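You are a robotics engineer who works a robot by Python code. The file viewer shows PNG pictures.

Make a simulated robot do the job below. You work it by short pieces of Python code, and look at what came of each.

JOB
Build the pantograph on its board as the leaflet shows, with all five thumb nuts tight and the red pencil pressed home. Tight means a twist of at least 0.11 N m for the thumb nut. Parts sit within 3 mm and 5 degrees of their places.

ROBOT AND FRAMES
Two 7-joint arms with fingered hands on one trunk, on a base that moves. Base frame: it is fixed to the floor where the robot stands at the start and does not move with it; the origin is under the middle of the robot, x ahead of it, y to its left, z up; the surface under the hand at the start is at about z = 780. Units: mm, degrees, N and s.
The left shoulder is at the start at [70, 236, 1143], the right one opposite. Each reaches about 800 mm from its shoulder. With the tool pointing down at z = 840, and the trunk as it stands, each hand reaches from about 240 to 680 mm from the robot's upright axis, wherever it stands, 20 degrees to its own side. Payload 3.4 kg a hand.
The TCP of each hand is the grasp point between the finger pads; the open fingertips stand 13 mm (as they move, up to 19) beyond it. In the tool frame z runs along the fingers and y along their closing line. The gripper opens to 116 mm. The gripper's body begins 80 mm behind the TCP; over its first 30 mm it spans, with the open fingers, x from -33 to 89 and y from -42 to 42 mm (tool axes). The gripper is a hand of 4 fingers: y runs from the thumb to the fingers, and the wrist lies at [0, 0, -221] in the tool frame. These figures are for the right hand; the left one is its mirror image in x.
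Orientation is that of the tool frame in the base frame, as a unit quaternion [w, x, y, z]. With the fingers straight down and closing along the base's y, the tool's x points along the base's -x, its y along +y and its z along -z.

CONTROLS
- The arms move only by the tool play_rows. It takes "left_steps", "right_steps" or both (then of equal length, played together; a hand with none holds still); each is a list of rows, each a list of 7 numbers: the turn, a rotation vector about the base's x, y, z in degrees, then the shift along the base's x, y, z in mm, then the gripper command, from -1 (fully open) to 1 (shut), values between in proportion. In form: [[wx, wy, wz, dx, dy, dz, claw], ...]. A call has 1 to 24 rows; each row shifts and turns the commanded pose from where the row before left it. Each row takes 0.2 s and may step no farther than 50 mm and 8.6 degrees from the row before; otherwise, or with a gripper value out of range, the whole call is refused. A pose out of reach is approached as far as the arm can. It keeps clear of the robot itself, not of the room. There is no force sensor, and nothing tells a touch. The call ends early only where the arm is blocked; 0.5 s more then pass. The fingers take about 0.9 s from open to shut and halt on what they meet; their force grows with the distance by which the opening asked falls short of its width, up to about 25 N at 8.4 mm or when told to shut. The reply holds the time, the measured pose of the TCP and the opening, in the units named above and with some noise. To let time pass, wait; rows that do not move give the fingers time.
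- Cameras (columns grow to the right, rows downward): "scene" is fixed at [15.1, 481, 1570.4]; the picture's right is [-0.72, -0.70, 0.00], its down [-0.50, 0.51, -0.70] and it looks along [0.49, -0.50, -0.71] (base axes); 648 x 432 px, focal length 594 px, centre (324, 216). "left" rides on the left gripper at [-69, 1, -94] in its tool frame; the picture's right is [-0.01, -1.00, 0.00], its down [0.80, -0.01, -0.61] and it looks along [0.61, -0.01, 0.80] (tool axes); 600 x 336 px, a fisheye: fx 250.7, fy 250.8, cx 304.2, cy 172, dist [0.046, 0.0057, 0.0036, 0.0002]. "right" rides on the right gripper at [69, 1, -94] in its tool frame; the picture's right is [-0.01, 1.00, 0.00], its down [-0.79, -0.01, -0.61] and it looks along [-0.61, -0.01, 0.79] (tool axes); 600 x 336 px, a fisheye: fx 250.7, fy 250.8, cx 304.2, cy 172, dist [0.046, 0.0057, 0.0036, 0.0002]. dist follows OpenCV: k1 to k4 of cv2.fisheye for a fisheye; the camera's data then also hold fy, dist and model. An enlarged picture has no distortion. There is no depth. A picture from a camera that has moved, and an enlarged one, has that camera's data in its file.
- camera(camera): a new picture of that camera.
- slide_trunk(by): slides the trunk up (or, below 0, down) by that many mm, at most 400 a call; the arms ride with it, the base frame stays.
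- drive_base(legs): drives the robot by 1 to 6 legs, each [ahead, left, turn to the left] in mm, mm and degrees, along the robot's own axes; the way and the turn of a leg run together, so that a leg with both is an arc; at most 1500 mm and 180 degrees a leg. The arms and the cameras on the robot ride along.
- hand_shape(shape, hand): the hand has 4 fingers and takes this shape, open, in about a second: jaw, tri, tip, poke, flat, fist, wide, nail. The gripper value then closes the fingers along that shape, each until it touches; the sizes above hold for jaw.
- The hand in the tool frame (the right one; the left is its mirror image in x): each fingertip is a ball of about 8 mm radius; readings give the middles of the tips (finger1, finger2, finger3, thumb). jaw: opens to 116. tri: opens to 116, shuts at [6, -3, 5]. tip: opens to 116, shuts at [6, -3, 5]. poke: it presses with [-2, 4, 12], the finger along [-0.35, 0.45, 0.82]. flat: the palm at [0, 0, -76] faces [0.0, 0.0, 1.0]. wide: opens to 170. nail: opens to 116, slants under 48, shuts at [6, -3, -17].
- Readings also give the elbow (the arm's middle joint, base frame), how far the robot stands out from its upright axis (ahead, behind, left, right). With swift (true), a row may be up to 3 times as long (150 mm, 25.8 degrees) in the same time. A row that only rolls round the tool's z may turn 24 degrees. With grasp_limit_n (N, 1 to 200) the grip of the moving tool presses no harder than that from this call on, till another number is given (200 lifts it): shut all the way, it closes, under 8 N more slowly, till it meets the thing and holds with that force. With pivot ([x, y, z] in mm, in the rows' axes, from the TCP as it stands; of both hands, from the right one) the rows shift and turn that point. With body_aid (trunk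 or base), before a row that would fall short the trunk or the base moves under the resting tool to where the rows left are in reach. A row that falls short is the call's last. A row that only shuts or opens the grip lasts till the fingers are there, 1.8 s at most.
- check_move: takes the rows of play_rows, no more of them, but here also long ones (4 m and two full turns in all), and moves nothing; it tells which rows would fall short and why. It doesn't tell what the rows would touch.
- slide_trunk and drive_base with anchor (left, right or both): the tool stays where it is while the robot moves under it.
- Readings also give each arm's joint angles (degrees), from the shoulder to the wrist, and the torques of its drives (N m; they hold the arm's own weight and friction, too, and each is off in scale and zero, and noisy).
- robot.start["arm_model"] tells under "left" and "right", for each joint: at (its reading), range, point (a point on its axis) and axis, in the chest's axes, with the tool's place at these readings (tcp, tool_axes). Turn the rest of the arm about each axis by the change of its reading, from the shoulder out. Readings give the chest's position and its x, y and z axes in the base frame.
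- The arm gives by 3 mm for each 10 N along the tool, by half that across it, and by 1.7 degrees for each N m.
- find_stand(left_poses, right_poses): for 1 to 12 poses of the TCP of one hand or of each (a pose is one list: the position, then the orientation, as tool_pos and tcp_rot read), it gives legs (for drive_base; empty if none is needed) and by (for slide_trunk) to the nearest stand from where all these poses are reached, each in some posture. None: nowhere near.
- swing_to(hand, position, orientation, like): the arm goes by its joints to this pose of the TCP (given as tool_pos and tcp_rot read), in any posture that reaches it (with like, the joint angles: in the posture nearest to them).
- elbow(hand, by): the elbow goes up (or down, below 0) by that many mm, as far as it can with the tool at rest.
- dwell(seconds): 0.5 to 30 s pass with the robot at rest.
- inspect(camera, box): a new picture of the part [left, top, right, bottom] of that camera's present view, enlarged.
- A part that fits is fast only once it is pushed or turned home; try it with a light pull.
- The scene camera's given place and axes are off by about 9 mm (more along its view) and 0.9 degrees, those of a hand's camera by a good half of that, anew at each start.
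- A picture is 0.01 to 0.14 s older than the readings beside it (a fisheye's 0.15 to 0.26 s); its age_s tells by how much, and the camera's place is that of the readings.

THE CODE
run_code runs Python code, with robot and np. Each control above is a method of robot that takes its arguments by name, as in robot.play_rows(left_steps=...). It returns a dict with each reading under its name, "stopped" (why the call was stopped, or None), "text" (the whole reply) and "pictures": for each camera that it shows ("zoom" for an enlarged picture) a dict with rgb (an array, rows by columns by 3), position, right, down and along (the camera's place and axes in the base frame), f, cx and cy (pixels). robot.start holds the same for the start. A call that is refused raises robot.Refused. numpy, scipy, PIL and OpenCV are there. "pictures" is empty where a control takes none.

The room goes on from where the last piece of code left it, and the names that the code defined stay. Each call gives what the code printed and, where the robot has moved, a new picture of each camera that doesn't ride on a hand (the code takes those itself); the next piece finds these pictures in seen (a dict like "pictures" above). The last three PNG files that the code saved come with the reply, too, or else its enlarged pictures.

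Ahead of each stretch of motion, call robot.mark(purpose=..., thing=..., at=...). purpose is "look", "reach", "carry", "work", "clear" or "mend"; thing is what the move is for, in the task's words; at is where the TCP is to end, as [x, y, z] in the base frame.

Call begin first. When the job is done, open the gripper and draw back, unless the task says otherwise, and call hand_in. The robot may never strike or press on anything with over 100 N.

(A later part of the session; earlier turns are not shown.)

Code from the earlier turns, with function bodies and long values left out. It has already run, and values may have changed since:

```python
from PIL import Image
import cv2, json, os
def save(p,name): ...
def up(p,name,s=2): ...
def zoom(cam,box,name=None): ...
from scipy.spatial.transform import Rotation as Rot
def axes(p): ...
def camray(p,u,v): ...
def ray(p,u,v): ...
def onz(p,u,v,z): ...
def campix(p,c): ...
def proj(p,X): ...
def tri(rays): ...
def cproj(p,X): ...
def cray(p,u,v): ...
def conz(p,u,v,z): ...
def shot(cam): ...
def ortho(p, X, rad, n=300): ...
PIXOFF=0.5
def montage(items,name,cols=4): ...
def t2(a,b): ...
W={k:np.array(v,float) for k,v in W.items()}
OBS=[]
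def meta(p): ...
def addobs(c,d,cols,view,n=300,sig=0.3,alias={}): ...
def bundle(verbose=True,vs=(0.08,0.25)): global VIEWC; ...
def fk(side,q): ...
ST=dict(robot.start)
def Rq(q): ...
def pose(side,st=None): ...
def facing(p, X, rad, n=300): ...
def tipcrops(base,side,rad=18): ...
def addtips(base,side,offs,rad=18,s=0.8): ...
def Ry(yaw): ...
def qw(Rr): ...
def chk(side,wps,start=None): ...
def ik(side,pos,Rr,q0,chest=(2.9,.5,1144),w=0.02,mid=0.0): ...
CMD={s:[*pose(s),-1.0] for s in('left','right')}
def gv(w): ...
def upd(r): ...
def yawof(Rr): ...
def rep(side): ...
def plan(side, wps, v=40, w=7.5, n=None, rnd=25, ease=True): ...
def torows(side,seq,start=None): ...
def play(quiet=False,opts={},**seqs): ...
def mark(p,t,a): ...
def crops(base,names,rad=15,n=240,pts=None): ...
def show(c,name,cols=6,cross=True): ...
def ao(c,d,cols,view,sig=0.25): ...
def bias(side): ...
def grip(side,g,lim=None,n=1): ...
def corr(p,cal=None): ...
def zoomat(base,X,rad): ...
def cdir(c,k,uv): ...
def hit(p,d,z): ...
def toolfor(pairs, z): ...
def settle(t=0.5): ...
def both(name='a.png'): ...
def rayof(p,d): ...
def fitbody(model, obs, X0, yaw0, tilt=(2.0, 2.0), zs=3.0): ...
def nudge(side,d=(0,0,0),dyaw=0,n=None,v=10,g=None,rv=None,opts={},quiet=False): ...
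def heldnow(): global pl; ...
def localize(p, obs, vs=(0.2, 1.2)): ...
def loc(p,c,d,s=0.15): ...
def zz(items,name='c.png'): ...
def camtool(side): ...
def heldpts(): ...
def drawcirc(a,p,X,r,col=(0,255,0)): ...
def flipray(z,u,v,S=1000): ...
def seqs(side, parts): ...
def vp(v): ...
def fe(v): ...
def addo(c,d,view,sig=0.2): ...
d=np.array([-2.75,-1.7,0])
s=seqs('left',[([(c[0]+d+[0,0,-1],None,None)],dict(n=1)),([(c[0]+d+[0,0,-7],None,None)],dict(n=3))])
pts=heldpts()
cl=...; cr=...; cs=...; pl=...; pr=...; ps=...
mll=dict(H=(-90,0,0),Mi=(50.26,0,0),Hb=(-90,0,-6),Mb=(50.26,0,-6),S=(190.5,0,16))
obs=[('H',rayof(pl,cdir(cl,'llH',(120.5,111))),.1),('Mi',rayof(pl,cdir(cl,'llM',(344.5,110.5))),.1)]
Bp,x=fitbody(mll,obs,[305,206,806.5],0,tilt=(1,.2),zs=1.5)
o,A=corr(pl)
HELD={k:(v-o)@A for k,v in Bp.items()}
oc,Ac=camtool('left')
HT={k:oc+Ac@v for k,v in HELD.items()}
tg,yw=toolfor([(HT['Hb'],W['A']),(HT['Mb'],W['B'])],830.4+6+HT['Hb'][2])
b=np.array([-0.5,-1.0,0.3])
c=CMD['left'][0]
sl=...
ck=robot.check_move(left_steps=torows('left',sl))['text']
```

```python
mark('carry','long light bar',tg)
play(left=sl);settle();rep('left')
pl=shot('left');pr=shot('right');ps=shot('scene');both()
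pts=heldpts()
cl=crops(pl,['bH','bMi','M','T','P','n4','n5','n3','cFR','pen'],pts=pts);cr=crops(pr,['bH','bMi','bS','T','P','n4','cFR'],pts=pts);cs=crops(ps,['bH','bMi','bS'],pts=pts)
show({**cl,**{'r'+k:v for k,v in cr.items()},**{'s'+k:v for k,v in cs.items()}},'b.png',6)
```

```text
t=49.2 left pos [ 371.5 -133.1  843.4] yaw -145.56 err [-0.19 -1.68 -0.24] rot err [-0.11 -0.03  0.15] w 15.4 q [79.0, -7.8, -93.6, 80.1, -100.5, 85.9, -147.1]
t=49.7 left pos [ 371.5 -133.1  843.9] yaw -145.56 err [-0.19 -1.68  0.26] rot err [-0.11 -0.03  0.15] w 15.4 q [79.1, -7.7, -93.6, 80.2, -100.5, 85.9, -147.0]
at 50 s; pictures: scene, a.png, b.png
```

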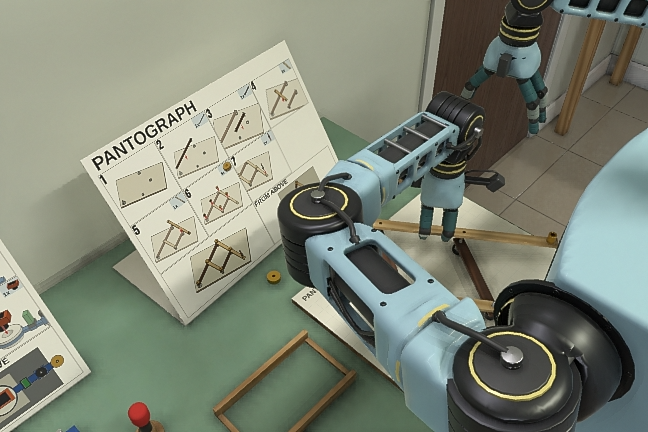

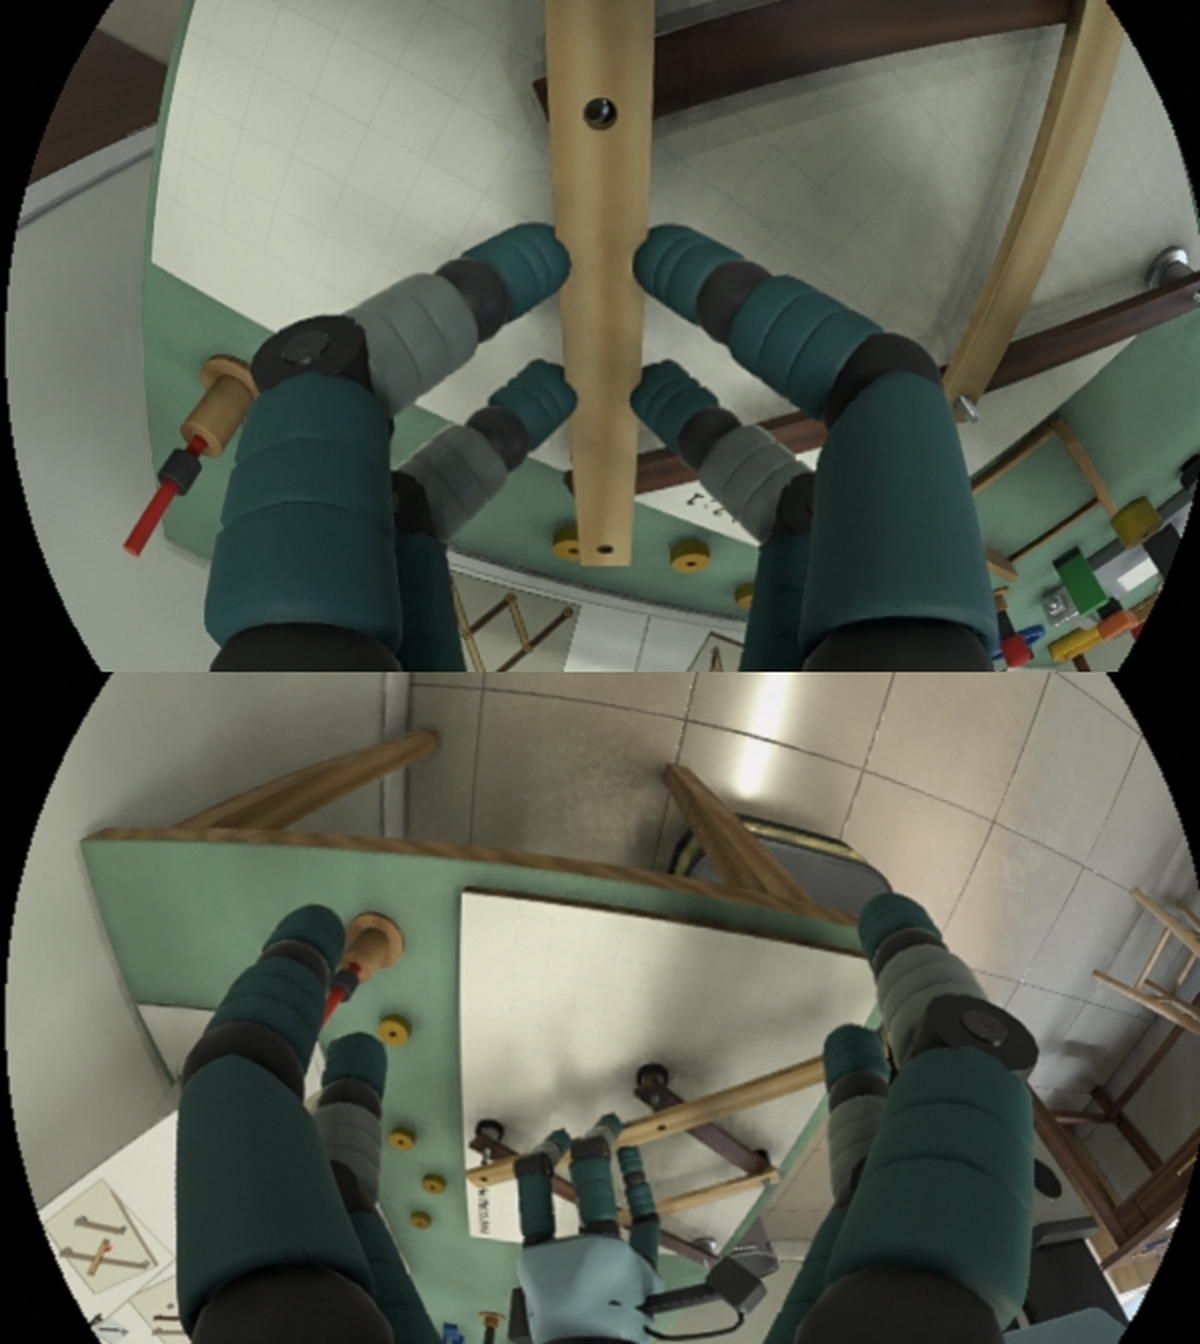

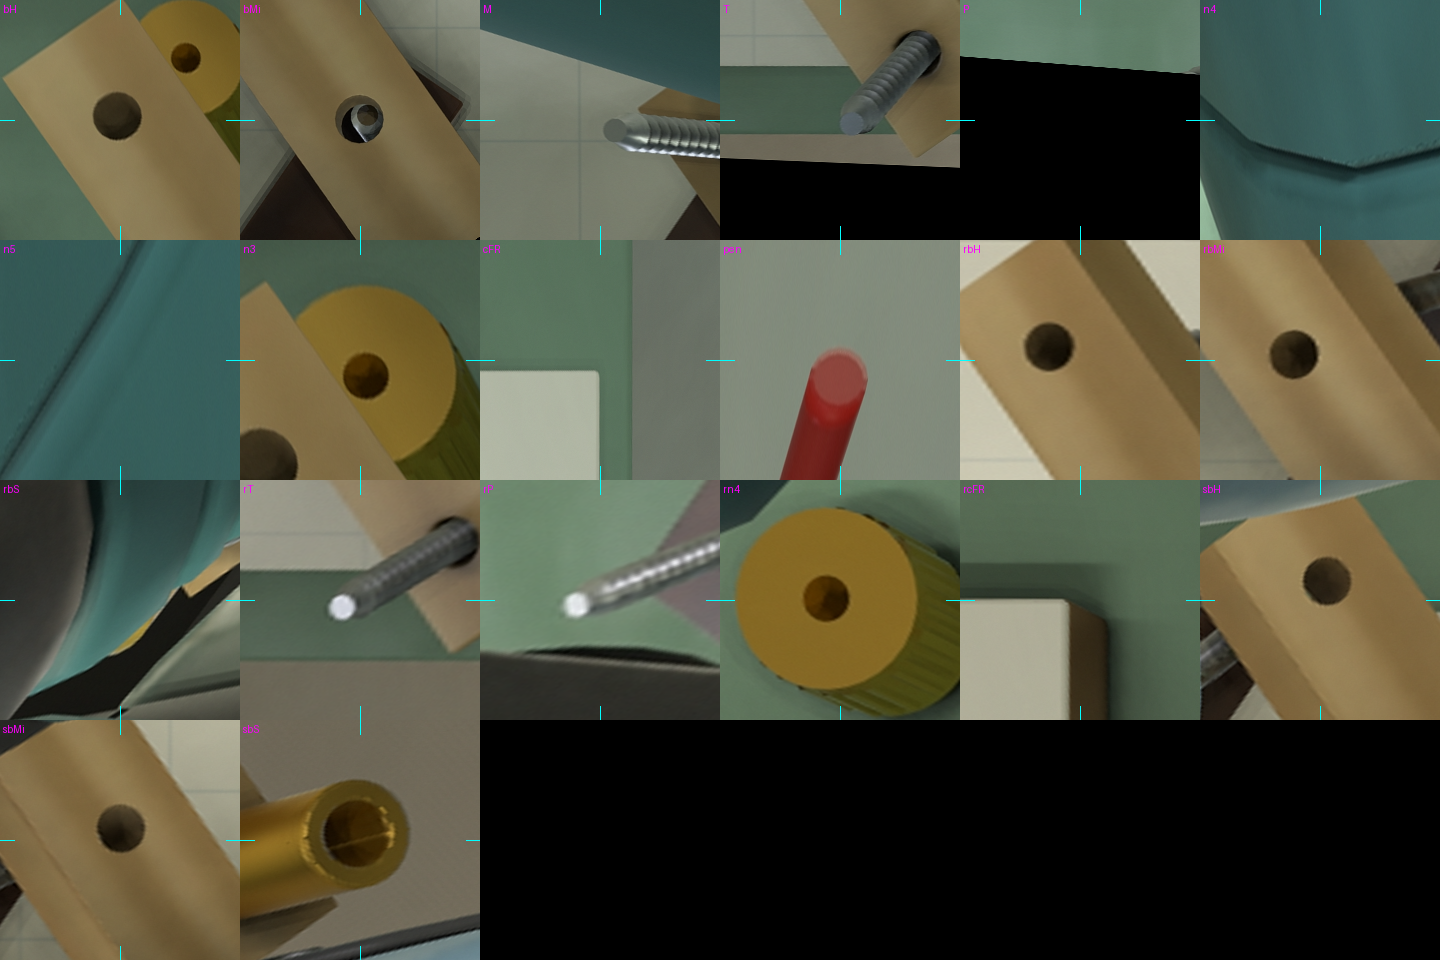

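```python
addo(cl,dict(M=(615,131),T=(851,124),n3=(366,376),cFR=(599,371),pen=(839,377)),'L7')
OBS.append(dict(p=meta(cl['bMi'][0]),name='B',d=cdir(cl,'bMi',(367,116)),view='L7',sig=0.15))
addo(cr,dict(T=(342,607),P=(576,605),n4=(826.5,598.5),cFR=(1069,600)),'R5')
bundle(['P','M','A','T','B','pen','n1','n2','n3','n4','n5'],vs=(0.15,0.9))
pl['vc']=VIEWC['L7'];pr['vc']=VIEWC['R5'];print(pl['vc'],pr['vc'])
obs=[('H',rayof(pl,cdir(cl,'bH',(117,116))),.1),('Mi',rayof(pl,cdir(cl,'bMi',(359,119))),.1),('H',rayof(pr,cdir(cr,'bH',(1049,347))),.2),('Mi',rayof(pr,cdir(cr,'bMi',(1294,354.5))),.2),('H',rayof(ps,cdir(cs,'bH',(1327,581))),.3),('Mi',rayof(ps,cdir(cs,'bMi',(121,828.5))),.3),('S',rayof(ps,cdir(cs,'bS',(357,833))),.4)]
Bp,x=fitbody(mll,obs,[371,-132,842],-145,tilt=(1,1),zs=2)
print('H-A',Bp['Hb']-W['A'],'M-B',Bp['Mb']-W['B'],np.degrees(np.arctan2(*(W['B']-W['A'])[1::-1])))
```

```text
left [ 0.21  0.55  0.27  0.09 -1.81  6.89] +- [0.08 0.09 0.09 0.43 0.38 0.55]
right [ 0.77 -0.08  0.54  1.85  0.55  6.57] +- [0.07 0.09 0.09 0.47 0.39 0.61]
scene [ 0.19 -0.53  0.67 -4.99 -2.23 -2.89] +- [0.06 0.08 0.07 1.49 1.21 1.41]
rms 0.08852323377593711 worst [('S', 'ringT', 0.56), ('S', 'A', 0.26), ('L0', 'Psh', 0.21), ('R0', 'P', 0.2), ('S', 'T', 0.18), ('R3', 'M', 0.14)]
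P [217.15  80.42 824.35] [0.52 0.49 0.62]
M [331.24  -0.23 830.3 ] [0.41 0.43 0.58]
A [446.49 -80.64 830.3 ] [0.4  0.44 0.58]
T [216.84 -80.68 830.31] [0.48 0.48 0.58]
B [ 331.89 -160.79  830.31] [0.41 0.41 0.58]
pen [ 528.54 -235.43  874.75] [0.62 0.53 0.66]
n1 [525.08  98.82 792.37] [0.5  0.54 0.61]
n2 [503.19  21.32 792.37] [0.44 0.47 0.61]
n3 [526.91 -43.57 792.36] [0.44 0.46 0.61]
n4 [ 519.73 -167.23  792.36] [0.45 0.45 0.61]
n5 [ 604.79 -208.05  792.37] [0.58 0.59 0.61]
[-0.01  0.02  0.07 -0.18  0.9  -0.03] [ 0.06  0.03 -0.01  0.01 -0.82 -0.14]
body [ 370.74 -131.84  841.55    0.31    0.12 -144.89] res [0.08 0.03 0.07 0.13 0.5  0.07 0.29]
H-A [-2.1   0.55  5.44] M-B [-2.23  0.02  5.13] -145.033881850892
at 50 s; pictures: none, as the robot has not moved
```

```python
o,A=corr(pl);HELD={k:(v-o)@A for k,v in Bp.items()}
c=CMD['left'];d=np.array([2.15,-0.25,0]);R2=Rot.from_euler('z',-0.15,degrees=True)*c[1]
mark('carry','long light bar',pose('left')[0]+d+[0,0,-21])
s=seqs('left',[([(c[0]+d+[0,0,-1.5],R2,None)],dict(n=1)),([(c[0]+d+[0,0,-8.5],None,None)],dict(n=3))])
play(left=s);settle()
pl=shot('left');pr=shot('right');ps=shot('scene');pts=heldpts()
cl=crops(pl,['bH','bMi'],pts=pts);cr=crops(pr,['bH','bMi'],pts=pts);cs=crops(ps,['bH','bMi'],pts=pts)
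show({**cl,**{'r'+k:v for k,v in cr.items()},**{'s'+k:v for k,v in cs.items()}},'b.png',6)
```

```text
t=51.6 left pos [ 372.5 -131.7  834.5] yaw -145.56 err [-1.34 -0.03 -0.64] rot err [-0.22 -0.07  0.3 ] w 15.4 q [78.3, -7.5, -94.4, 79.6, -101.1, 84.9, -147.5]
at 52 s; pictures: scene, b.png
```

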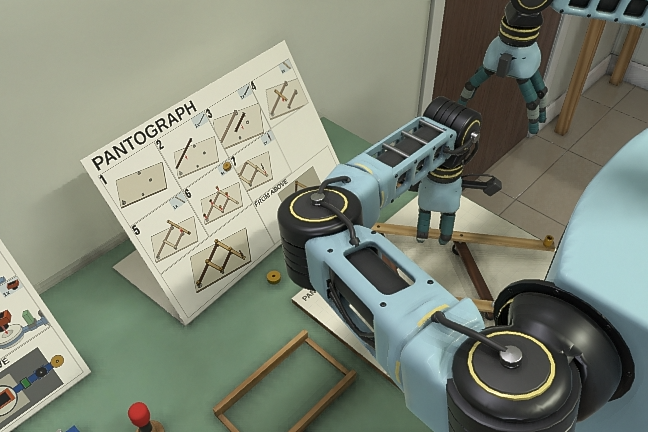

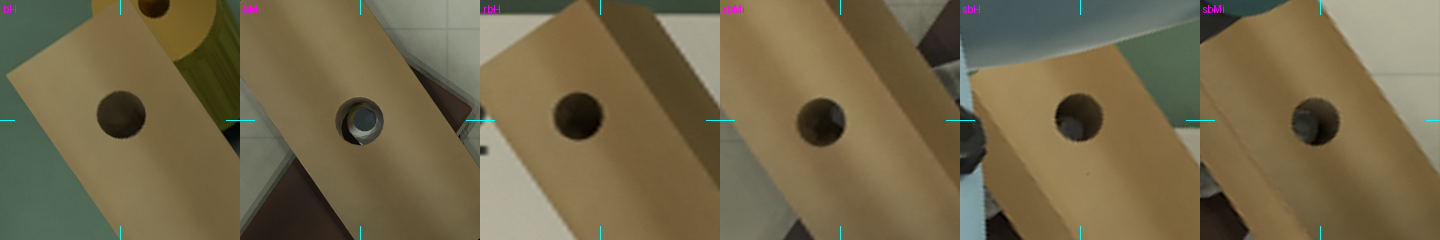

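```python
nudge('left',(0.1,-0.3,-12.6),n=4)
mark('clear','long light bar',CMD['left'][0])
c=CMD['left'];play(left=[[c[0],c[1],gv(30)]]);settle()
pl=shot('left');pr=shot('right');ps=shot('scene');both()
zz([(pr,W['A']+[0,0,-10],22),(pr,W['B']+[0,0,-10],22),(ps,2*W['B']-W['A']+[0,0,-10],30)])
```

```text
t=53.2 left pos [ 373.4 -133.   823.5] yaw -145.56 err [-0.54 -1.03  0.96] rot err [-0.11 -0.03  0.3 ] w 15.5 q [77.3, -8.1, -95.5, 78.3, -101.8, 83.8, -147.9]
t=54.2 left pos [ 373.4 -133.1  823.5] yaw -145.56 err [-0.54 -1.13  0.96] rot err [-0.14  0.08  0.3 ] w 31.2 q [77.3, -8.1, -95.5, 78.3, -101.8, 83.7, -148.0]
at 55 s; pictures: scene, a.png, c.png
```

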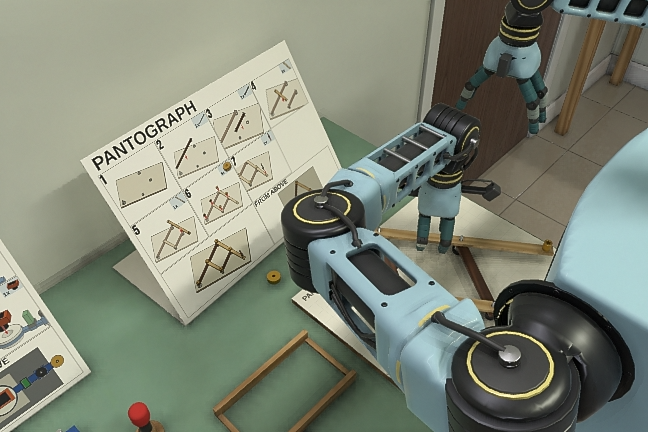

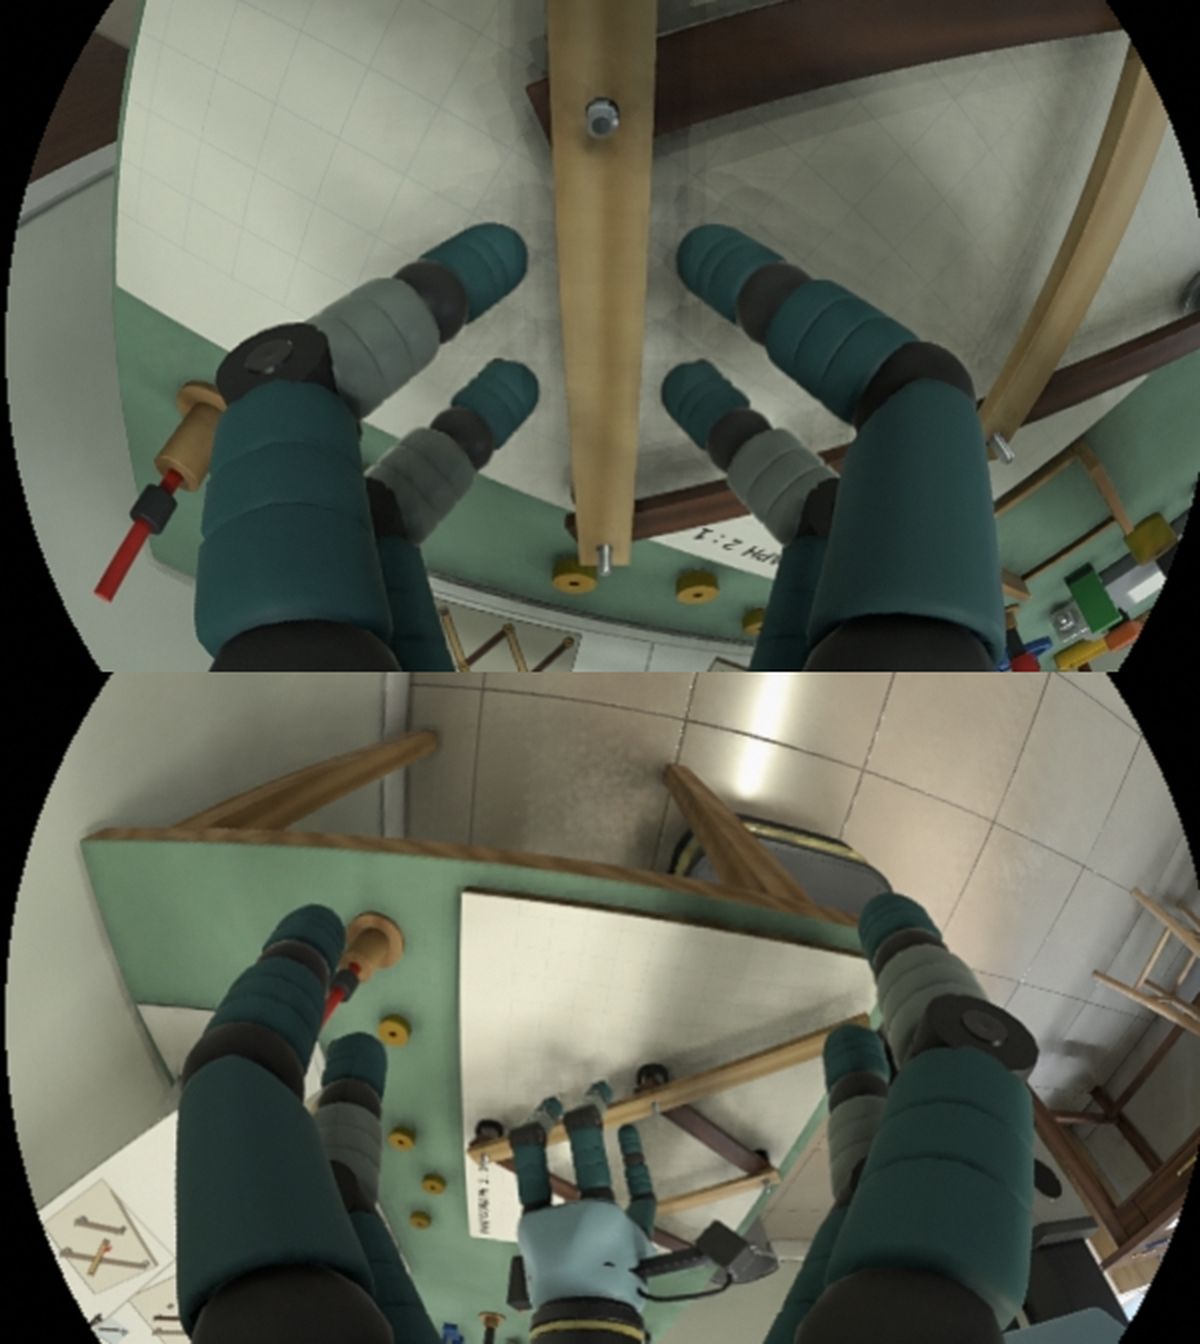

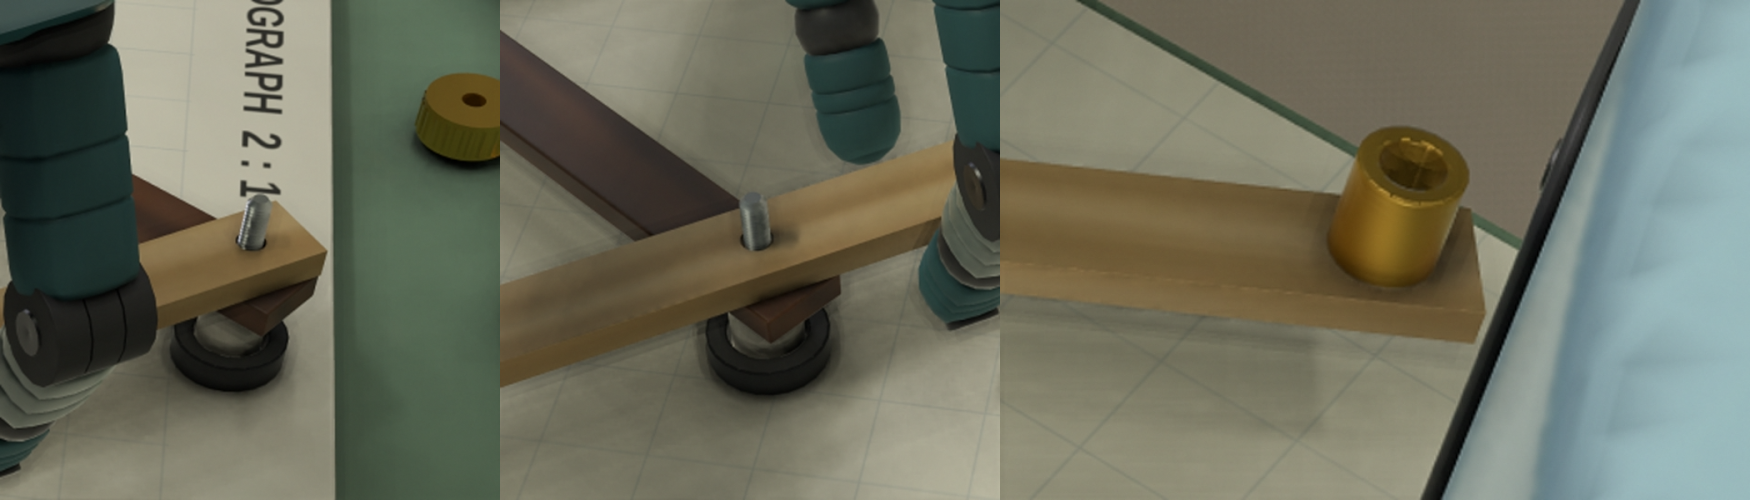

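```python
def sideview(p,X,rad,n=500):
    # picture on the upright plane through X that faces the camera; up = +z
    o,A=corr(p);d=(X-o)*[1,1,0];d/=np.linalg.norm(d);r=np.cross(d,[0,0,1.])
    z=zoomat(p,X,rad*1.5)
    g=(np.arange(n)+.5-n/2)*2*rad/n
    G=X+g[None,:,None]*r-g[:,None,None]*np.array([0,0,1.])
    uv=cproj(z,G).astype(np.float32)-np.float32(PIXOFF)
    a=cv2.remap(np.asarray(z['rgb']).astype(np.uint8),uv[...,0],uv[...,1],cv2.INTER_CUBIC).copy()
    st=5 if rad>12 else 1
    for zz_ in range(int(X[2]-rad)//st*st,int(X[2]+rad)+1,st):
        v=int(round(n/2-(zz_-X[2])*n/2/rad));cv2.line(a,(0,v),(14 if zz_%10 else 28,v),(0,255,255),1)
        if zz_%10==0: cv2.putText(a,str(zz_),(30,v+4),0,.4,(0,255,255),1)
    cv2.line(a,(n//2,0),(n//2,15),(0,255,255),1);cv2.line(a,(n//2,n-15),(n//2,n),(0,255,255),1)
    return a
cl=crops(pl,['M','T','B','A','n3','n2','cFR','pen']);show(cl,'b.png',4)
montage([(sideview(pl,W['n2']+[0,0,-5],20),'n2 l'),(sideview(pr,W['n3']+[0,0,-5],20),'n3 r'),(sideview(pl,W['pen']+[0,0,-45],55),'pen l'),(sideview(ps,W['pen']+[0,0,-45],55),'pen s')],'a.png',4)
```

```text
Traceback (most recent call last):
  File "code55", line 16, in <module>
    cl=crops(pl,['M','T','B','A','n3','n2','cFR','pen']);show(cl,'b.png',4)
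  File "code17", line 8, in crops
    z=zoomat(base,X,rad);z['_oA']=corr(z);out[k]=(z,X.copy(),rad,ortho(z,X,rad,n))
  File "code23", line 7, in zoomat
    z=_zoomat(base,X,rad)
  File "code7", line 23, in zoomat
    p=robot.inspect(camera=cam,box=[int(round(x)) for x in b])['pictures']['zoom'];p['cam']=cam
      ~~~~~~~~~~~~~^^^^^^^^^^^^^^^^^^^^^^^^^^^^^^^^^^^^^^^^^^^
Refused: the op, or a key or number that it needs
at 55 s; pictures: 444_zoom.png
```

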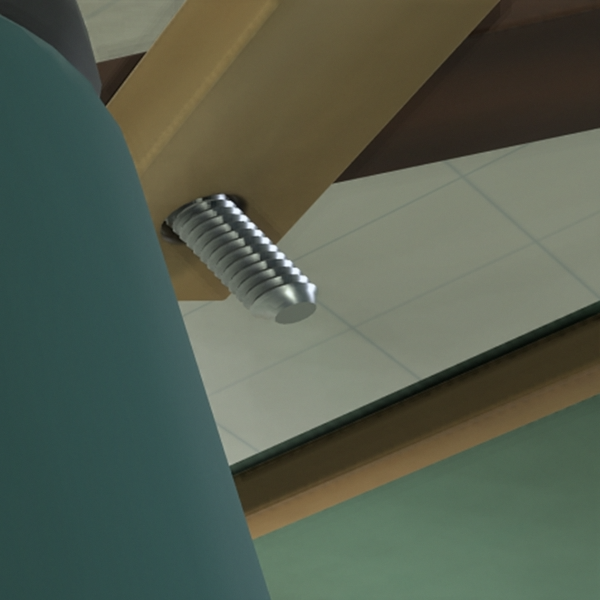

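```python
_crops=crops
def crops(base,names,**kw):
    out={}
    for k in names:
        try: out.update(_crops(base,[k],**kw))
        except robot.Refused: pass
    return out
cl=crops(pl,['M','B','A','n3','n2','cFR','pen']);show(cl,'b.png',4)
montage([(sideview(pl,W['n2']+[0,0,-5],20),'n2 l'),(sideview(pr,W['n3']+[0,0,-5],20),'n3 r'),(sideview(pl,W['pen']+[0,0,-45],55),'pen l'),(sideview(ps,W['pen']+[0,0,-45],55),'pen s')],'a.png',4)
```

```text
at 55 s; pictures: b.png, a.png
```

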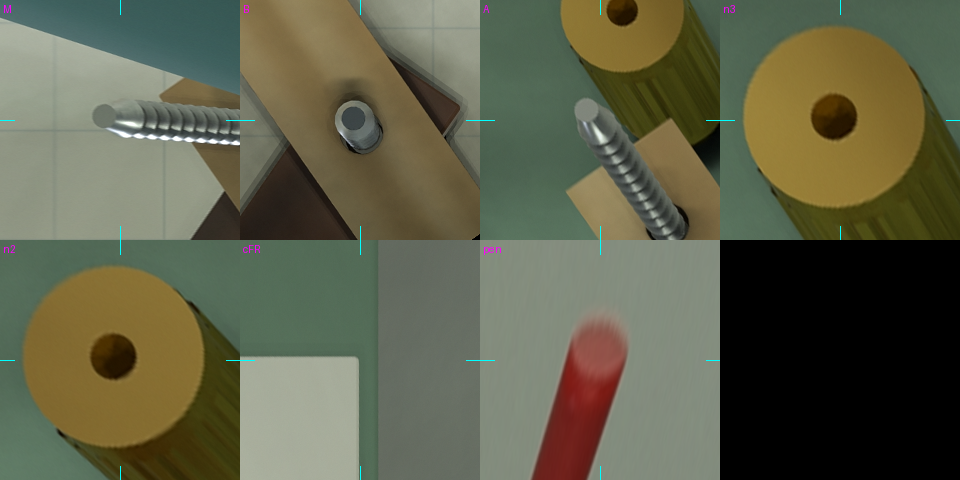

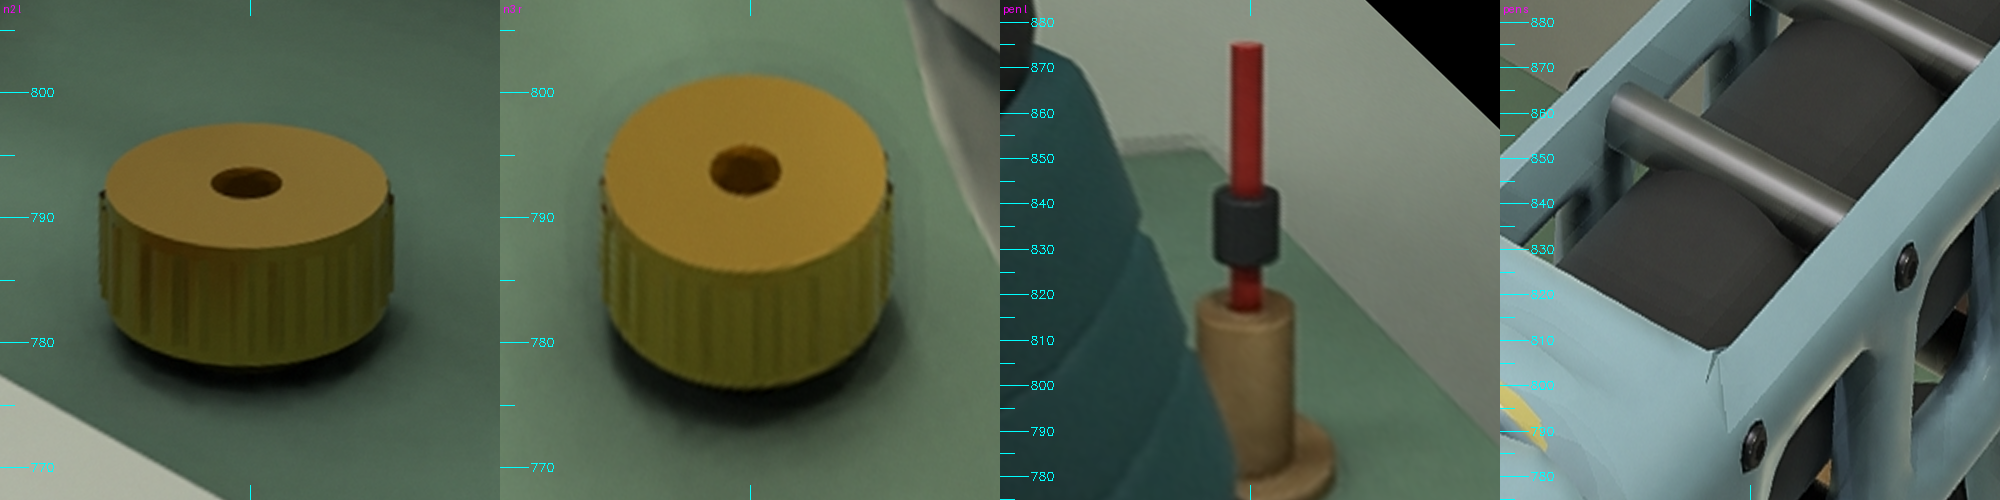

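```python
def fe(v):
    p=vp(v);q=meta(pl if p['cam']=='left' else pr);q.update({k:p[k] for k in('position','right','down','along','vc')});return q
LF={}
LF['BR']=tri([cray(ps,697/2,372/2),cray(fe('R0'),567/2,320/2)]);LF['BL']=tri([cray(ps,372/2,650/2),cray(fe('L0'),586/2,3/2)]);LF['TR']=tri([cray(ps,569/2,81/2),cray(fe('R0'),577/2,662/2)])
for k,v in LF.items():print(k,v)
nL=np.cross(LF['BL'][0]-LF['BR'][0],LF['TR'][0]-LF['BR'][0]);nL/=np.linalg.norm(nL);nL*=np.sign(nL[2]);print(nL)
for k in['n1','n2','n3','n4','n5']:
    print(k,W[k],[round(float((W[k]*[1,1,0]+[0,0,z]-LF['BR'][0])@nL/np.hypot(*nL[:2])),0) for z in(795,830,880,920)],'to pencil',np.linalg.norm((W[k]-W['pen'])[:2]).round())
# the hand's outline, seen from the other cameras
t,Rr=pose('left')
a=sideview(pr,t+[0,0,95],125,800)
z=zoomat(ps,t+[0,0,90],95);save(z,'b.png');Image.fromarray(a).save('a.png')
```

```text
BR (array([ 591.1 , -160.86,  782.34]), [np.float64(0.052780149023752464), np.float64(0.052780149023851225)])
BL (array([558.73, 258.46, 784.23]), [np.float64(0.5572262366963607), np.float64(0.5572262366964803)])
TR (array([ 740.16, -150.56, 1044.49]), [np.float64(0.363890711416162), np.float64(0.36389071141622203)])
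[-0.87 -0.07  0.5 ]
n1 [525.08  98.82 792.37] [52.0, 72.0, 101.0, 124.0] to pencil 334.0
n2 [503.19  21.32 792.37] [80.0, 100.0, 129.0, 152.0] to pencil 258.0
n3 [526.91 -43.57 792.36] [62.0, 82.0, 110.0, 133.0] to pencil 192.0
n4 [ 519.73 -167.23  792.36] [79.0, 99.0, 127.0, 150.0] to pencil 69.0
n5 [ 604.79 -208.05  792.37] [-3.0, 17.0, 46.0, 69.0] to pencil 81.0
at 55 s; pictures: b.png, a.png
```

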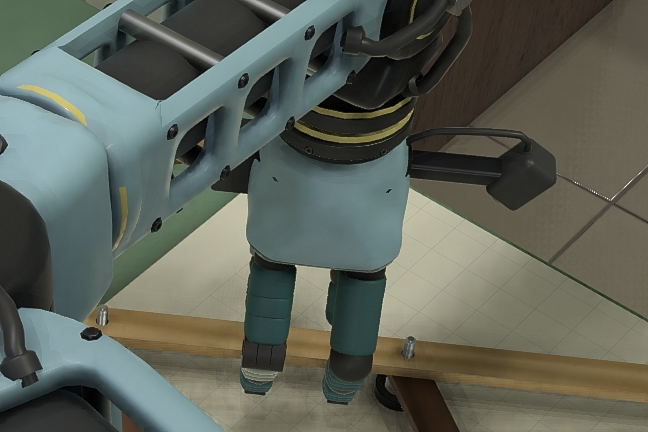

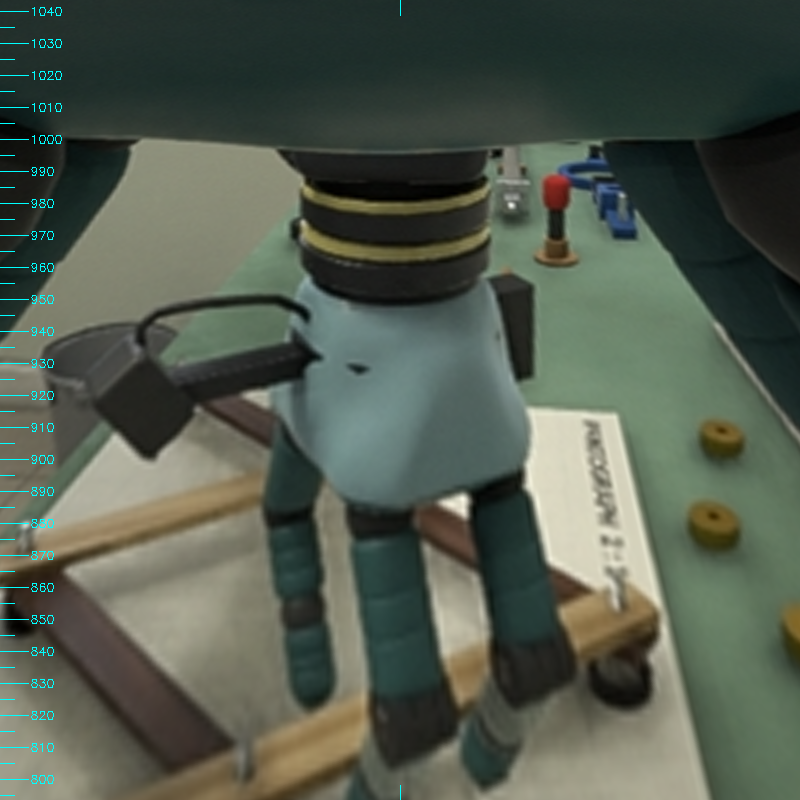

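```python
mark('clear','long light bar',CMD['left'][0]+[0,0,60])
r=upd(robot.slide_trunk(by=60))
for s in CMD: CMD[s][0]=CMD[s][0]+[0,0,60]
rep('left');rep('right');print(ST['chest position'])
mark('reach','thumb nut',W['n4']+[0,0,40])
r=upd(robot.hand_shape(shape='tri',hand='right'));CMD['right'][2]=-1.0
print(r['text'])
pr=shot('right');up(pr,'a.png')
```

```text
t=55.9 left pos [ 371.9 -133.2  882.2] yaw -145.56 err [-2.04 -1.23 -0.34] rot err [-0.14  0.08  0.3 ] w 31.2 q [77.3, -8.0, -95.3, 78.6, -101.8, 84.0, -147.8]
t=55.9 right pos [ 397.2 -336.1 1024.1] yaw 100.87 err [-2.8 -1.1 -0.9] rot err [-0.1   0.23 -0.13] w 116.0 q [87.9, 80.1, -79.2, 118.9, 93.9, -98.0, -151.8]
[3.5, -1.8, 1201.9]
time_s: 56.8
left_tool_pos: [372.3, -132.8, 882.1]
left_tcp_rot: [0.001, 0.955, 0.296, -0.001]
left_gripper_width: 31.2
left_shape: jaw
left_fingertips: [[-18.8, 23.6, 3.7], [19.2, 23.1, 5.6], [19.8, -23.5, 4.4], [-18.8, -23.2, 3.7]]
left_joint angles: [77.4, -8.0, -95.2, 78.6, -101.8, 84.0, -147.9]
left_joint torques: [14.76, -0.79, 5.06, 1.83, 0.09, 0.0, -0.05]
left_elbow: [328.2, 170.0, 1141.3]
right_tool_pos: [397.4, -335.7, 1024.6]
right_tcp_rot: [0.001, 0.771, -0.637, -0.001]
right_gripper_width: 116.0
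right_shape: tri
right_fingertips: [[19.2, 66.4, 5.3], [-18.9, 65.7, 5.0], [-18.7, -65.5, 5.3], [18.9, -66.2, 4.8]]
right_joint angles: [87.9, 80.0, -79.1, 119.0, 94.0, -98.1, -151.6]
right_joint torques: [6.95, 0.36, 6.45, -0.42, 0.09, 0.17, 0.01]
right_elbow: [144.8, -502.7, 1201.8]
trunk travel left (down, up): [-710.0, 230.0]
robot x, y, heading: [0.0, 0.8, 0.1]
stands out: [477.0, 263.0, 293.0, 569.0]
chest position: [3.9, -1.9, 1201.7]
chest axes: [[1.0, 0.0, -0.0025], [0.0, 1.0, 0.0019], [0.0025, -0.0019, 1.0]]
at 57 s; pictures: scene, a.png
```

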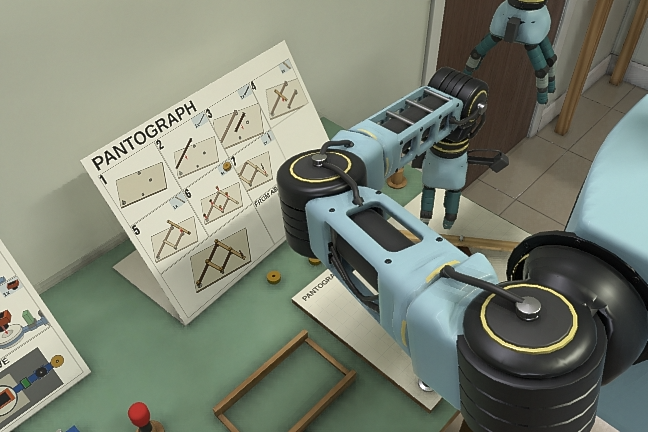

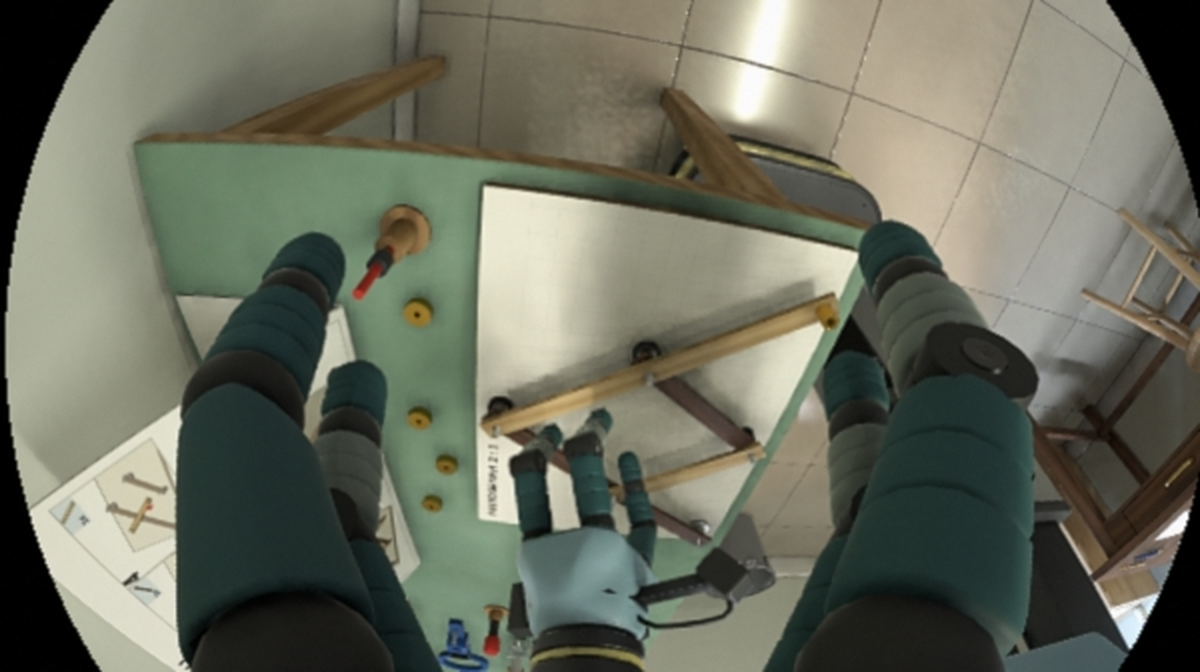

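```python
cL=CMD['left'][0]
sl=plan('left',[((400,-20,885),-65,None),((445,115,878),20,None),((450,125,875),70,gv(60))],v=30,w=8.2,rnd=30)
tgR=W['n4']*[1,1,0]-Ry(58).apply([6,-3,0])+[0,0,835]
sr=plan('right',[(tgR+[-25,0,85],58,gv(38)),(tgR+[0,0,40],58,gv(36)),(tgR,58,gv(36))],v=26,w=7,rnd=25)
sr=[CMD['right']]*(len(sl)-len(sr))+sr
print(len(sl));print(np.array([[*a[0],yawof(a[1]),*b[0],yawof(b[1])] for a,b in zip(sl,sr)]))
rl=torows('left',sl);rr=torows('right',sr)
print(max(np.linalg.norm(r[:3]) for r in rl))
def merge(rows,k=2):
    out=[]
    for i in range(0,len(rows),k):
        g=np.array(rows[i:i+k]);out.append([*map(float,g[:,:6].sum(0)),float(g[-1,6])])
    return out
print(robot.check_move(left_steps=merge(rl),right_steps=merge(rr))['text'])
```

```text
28
[[ 375.26 -126.33  882.67 -141.79  400.   -335.   1025.    101.  ]
 [ 377.62 -116.18  882.89 -134.46  400.   -335.   1025.    101.  ]
 [ 380.24 -104.9   883.14 -126.31  400.   -335.   1025.    101.  ]
 [ 382.87  -93.62  883.38 -118.16  400.   -335.   1025.    101.  ]
 [ 385.49  -82.34  883.63 -110.02  400.   -335.   1025.    101.  ]
 [ 388.12  -71.06  883.88 -101.87  400.   -335.   1025.    101.  ]
 [ 390.74  -59.78  884.13  -93.73  400.   -335.   1025.    101.  ]
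 [ 393.37  -48.5   884.37  -85.58  400.   -335.   1025.    101.  ]
 [ 395.99  -37.22  884.62  -77.44  400.   -335.   1025.    101.  ]
 [ 398.63  -25.93  884.86  -69.29  400.   -335.   1025.    101.  ]
 [ 402.06  -13.85  884.67  -61.15  400.   -335.   1025.    101.  ]
 [ 406.35   -0.94  884.01  -53.    400.   -335.   1025.    101.  ]
 [ 410.67   12.    883.34  -44.85  400.   -335.   1025.    101.  ]
 [ 414.98   24.93  882.67  -36.71  400.   -335.   1025.    101.  ]
 [ 419.29   37.87  882.    -28.56  405.37 -325.18 1019.09   98.58]
 [ 423.6    50.81  881.33  -20.42  415.03 -307.51 1008.46   94.22]
 [ 427.92   63.75  880.66  -12.27  425.76 -287.88  996.64   89.39]
 [ 432.23   76.68  879.99   -4.13  436.49 -268.24  984.82   84.55]
 [ 436.54   89.62  879.32    4.02  447.23 -248.61  973.     79.71]
 [ 440.85  102.56  878.65   12.17  457.96 -228.97  961.19   74.87]
 [ 444.58  113.6   878.     20.31  468.7  -209.34  949.37   70.03]
 [ 445.85  116.69  877.49   28.46  479.43 -189.71  937.55   65.19]
 [ 446.66  118.32  877.     36.6   490.18 -170.31  925.61   60.41]
 [ 447.47  119.95  876.52   44.75  501.71 -160.74  908.51   58.05]
 [ 448.29  121.58  876.03   52.89  513.87 -160.55  886.46   58.  ]
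 [ 449.1   123.21  875.54   61.04  520.21 -160.55  862.8    58.  ]
 [ 449.71  124.43  875.17   67.15  520.37 -160.55  843.86   58.  ]
 [ 450.    125.    875.     70.    520.37 -160.55  835.     58.  ]]
8.145662938307568
every row is in reach
left fingertips at the last pose, as now bent (base frame): [[433.0, 150.0, 871.0], [420.0, 115.0, 870.0], [464.0, 99.0, 871.0], [477.0, 135.0, 871.0]]
right fingertips at the last pose, as now bent (base frame): [[452.0, -141.0, 831.0], [473.0, -109.0, 831.0], [585.0, -179.0, 831.0], [564.0, -211.0, 831.0]]
at 57 s; pictures: scene
```

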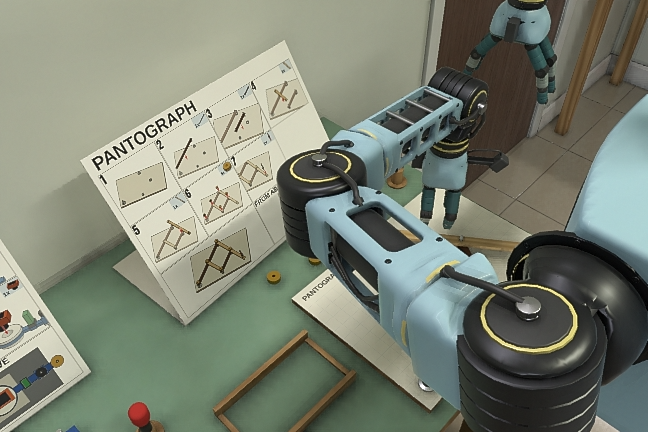

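```python
sl=plan('left',[((400,-20,885),-65,None),((445,115,878),20,None),((450,125,875),70,None)],v=40,w=11.5,rnd=30)
sr=plan('right',[(tgR+[-25,0,85],58,gv(38)),(tgR+[0,0,40],58,gv(36)),(tgR,58,gv(36))],v=30,w=7,rnd=25)
sr=[list(CMD['right'])]*(len(sl)+2-len(sr))+sr
print(len(sl),len(sr))
mark('reach','thumb nut',tgR)
r=play(opts=dict(swift=True),left=sl,right=sr);settle();rep('right');print(ST['right_fingertips'])
pl=shot('left');pr=shot('right');ps=shot('scene');both()
```

```text
21 23
t=62.7 left pos [449.8 124.2 875.7] yaw 69.80 err [-0.2 -0.8  0.7] rot err [ 0.03  0.16 -0.2 ] w 31.2 q [64.3, 37.6, -78.4, 102.0, -110.5, 89.6, 42.2]
t=62.7 right pos [ 518.3 -159.8  835.4] yaw 58.15 err [-2.07  0.75  0.4 ] rot err [-0.2  -0.11  0.15] w 35.3 q [70.3, 33.8, -88.0, 81.4, 74.8, -78.6, -99.3]
t=63.2 right pos [ 518.3 -159.8  835.5] yaw 58.15 err [-2.07  0.75  0.5 ] rot err [-0.04 -0.16  0.15] w 35.3 q [70.3, 33.8, -88.0, 81.4, 74.8, -78.6, -99.3]
[[19.7, 25.2, 5.0], [-19.0, 25.9, 4.6], [-19.2, -26.2, 5.0], [18.6, -26.8, 3.8]]
at 63 s; pictures: scene, a.png
```

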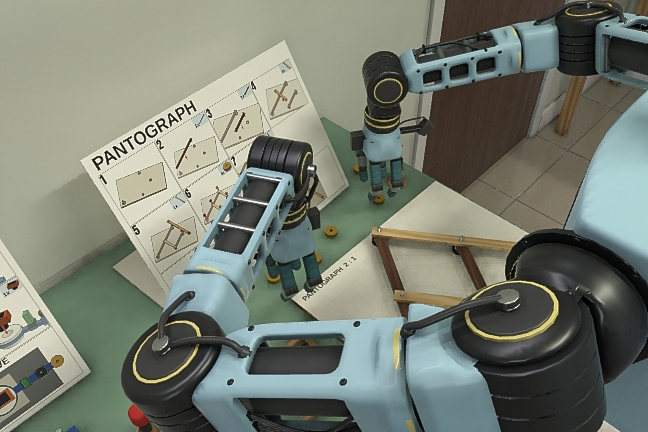

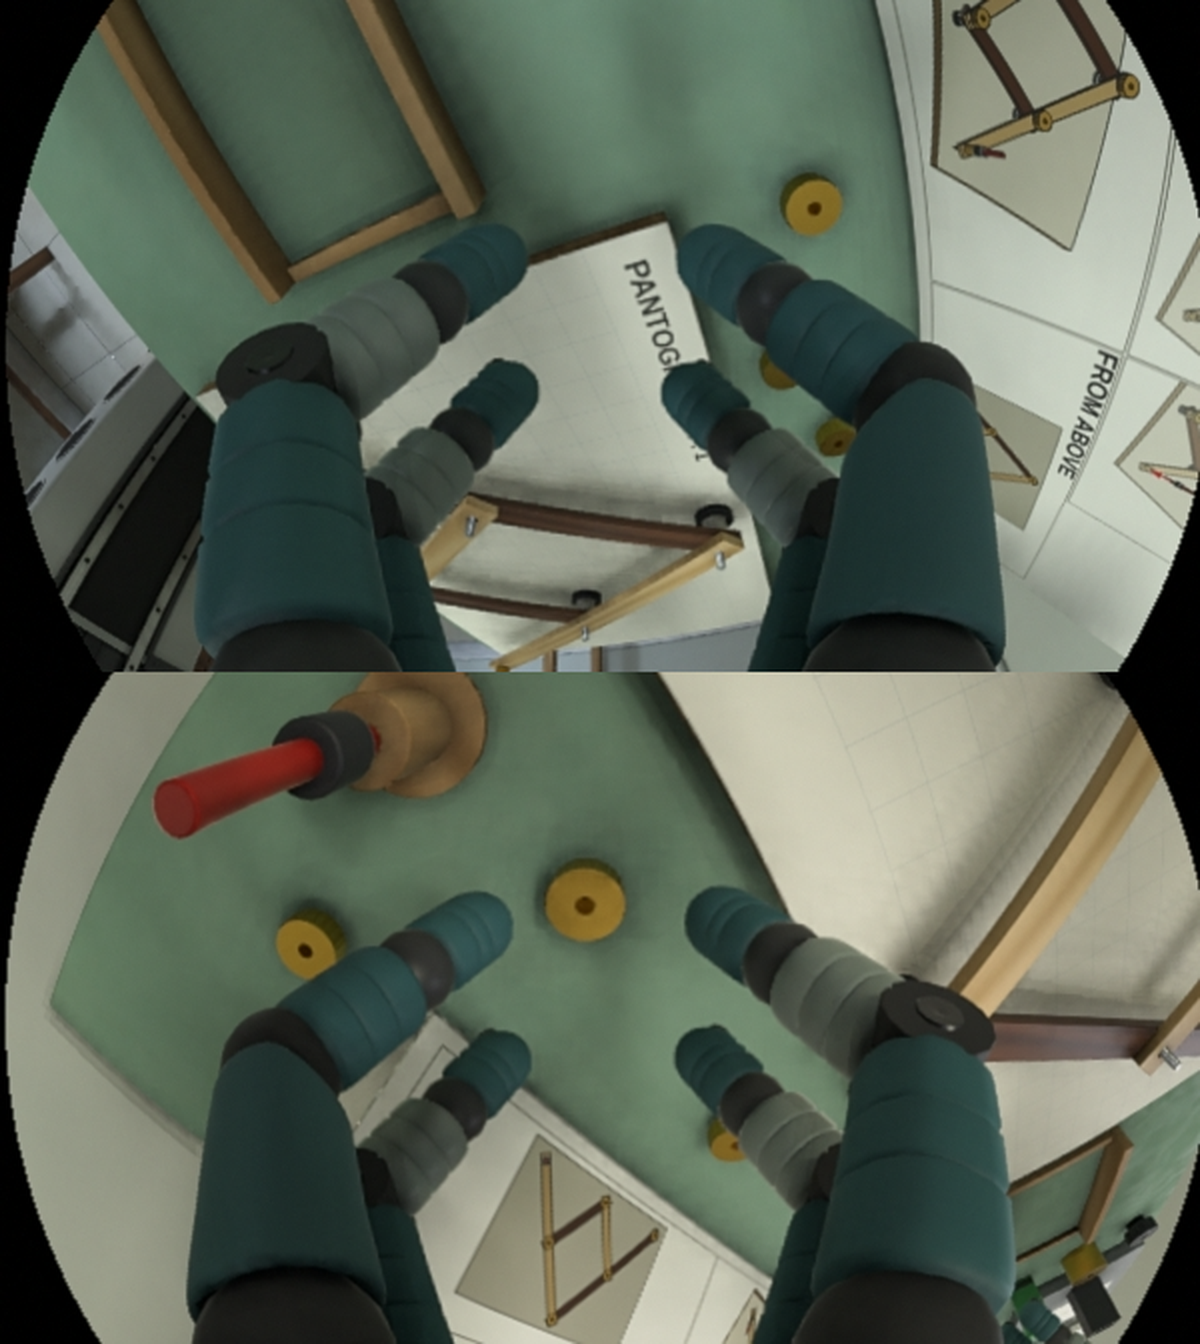

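```python
cr=crops(pr,['n4','n5','pen','M','n3']);cl=crops(pl,['n1','cFL','M','A','B','n3'])
show({**cr,**{'l'+k:v for k,v in cl.items()}},'a.png',6)
```

```text
at 63 s; pictures: a.png
```

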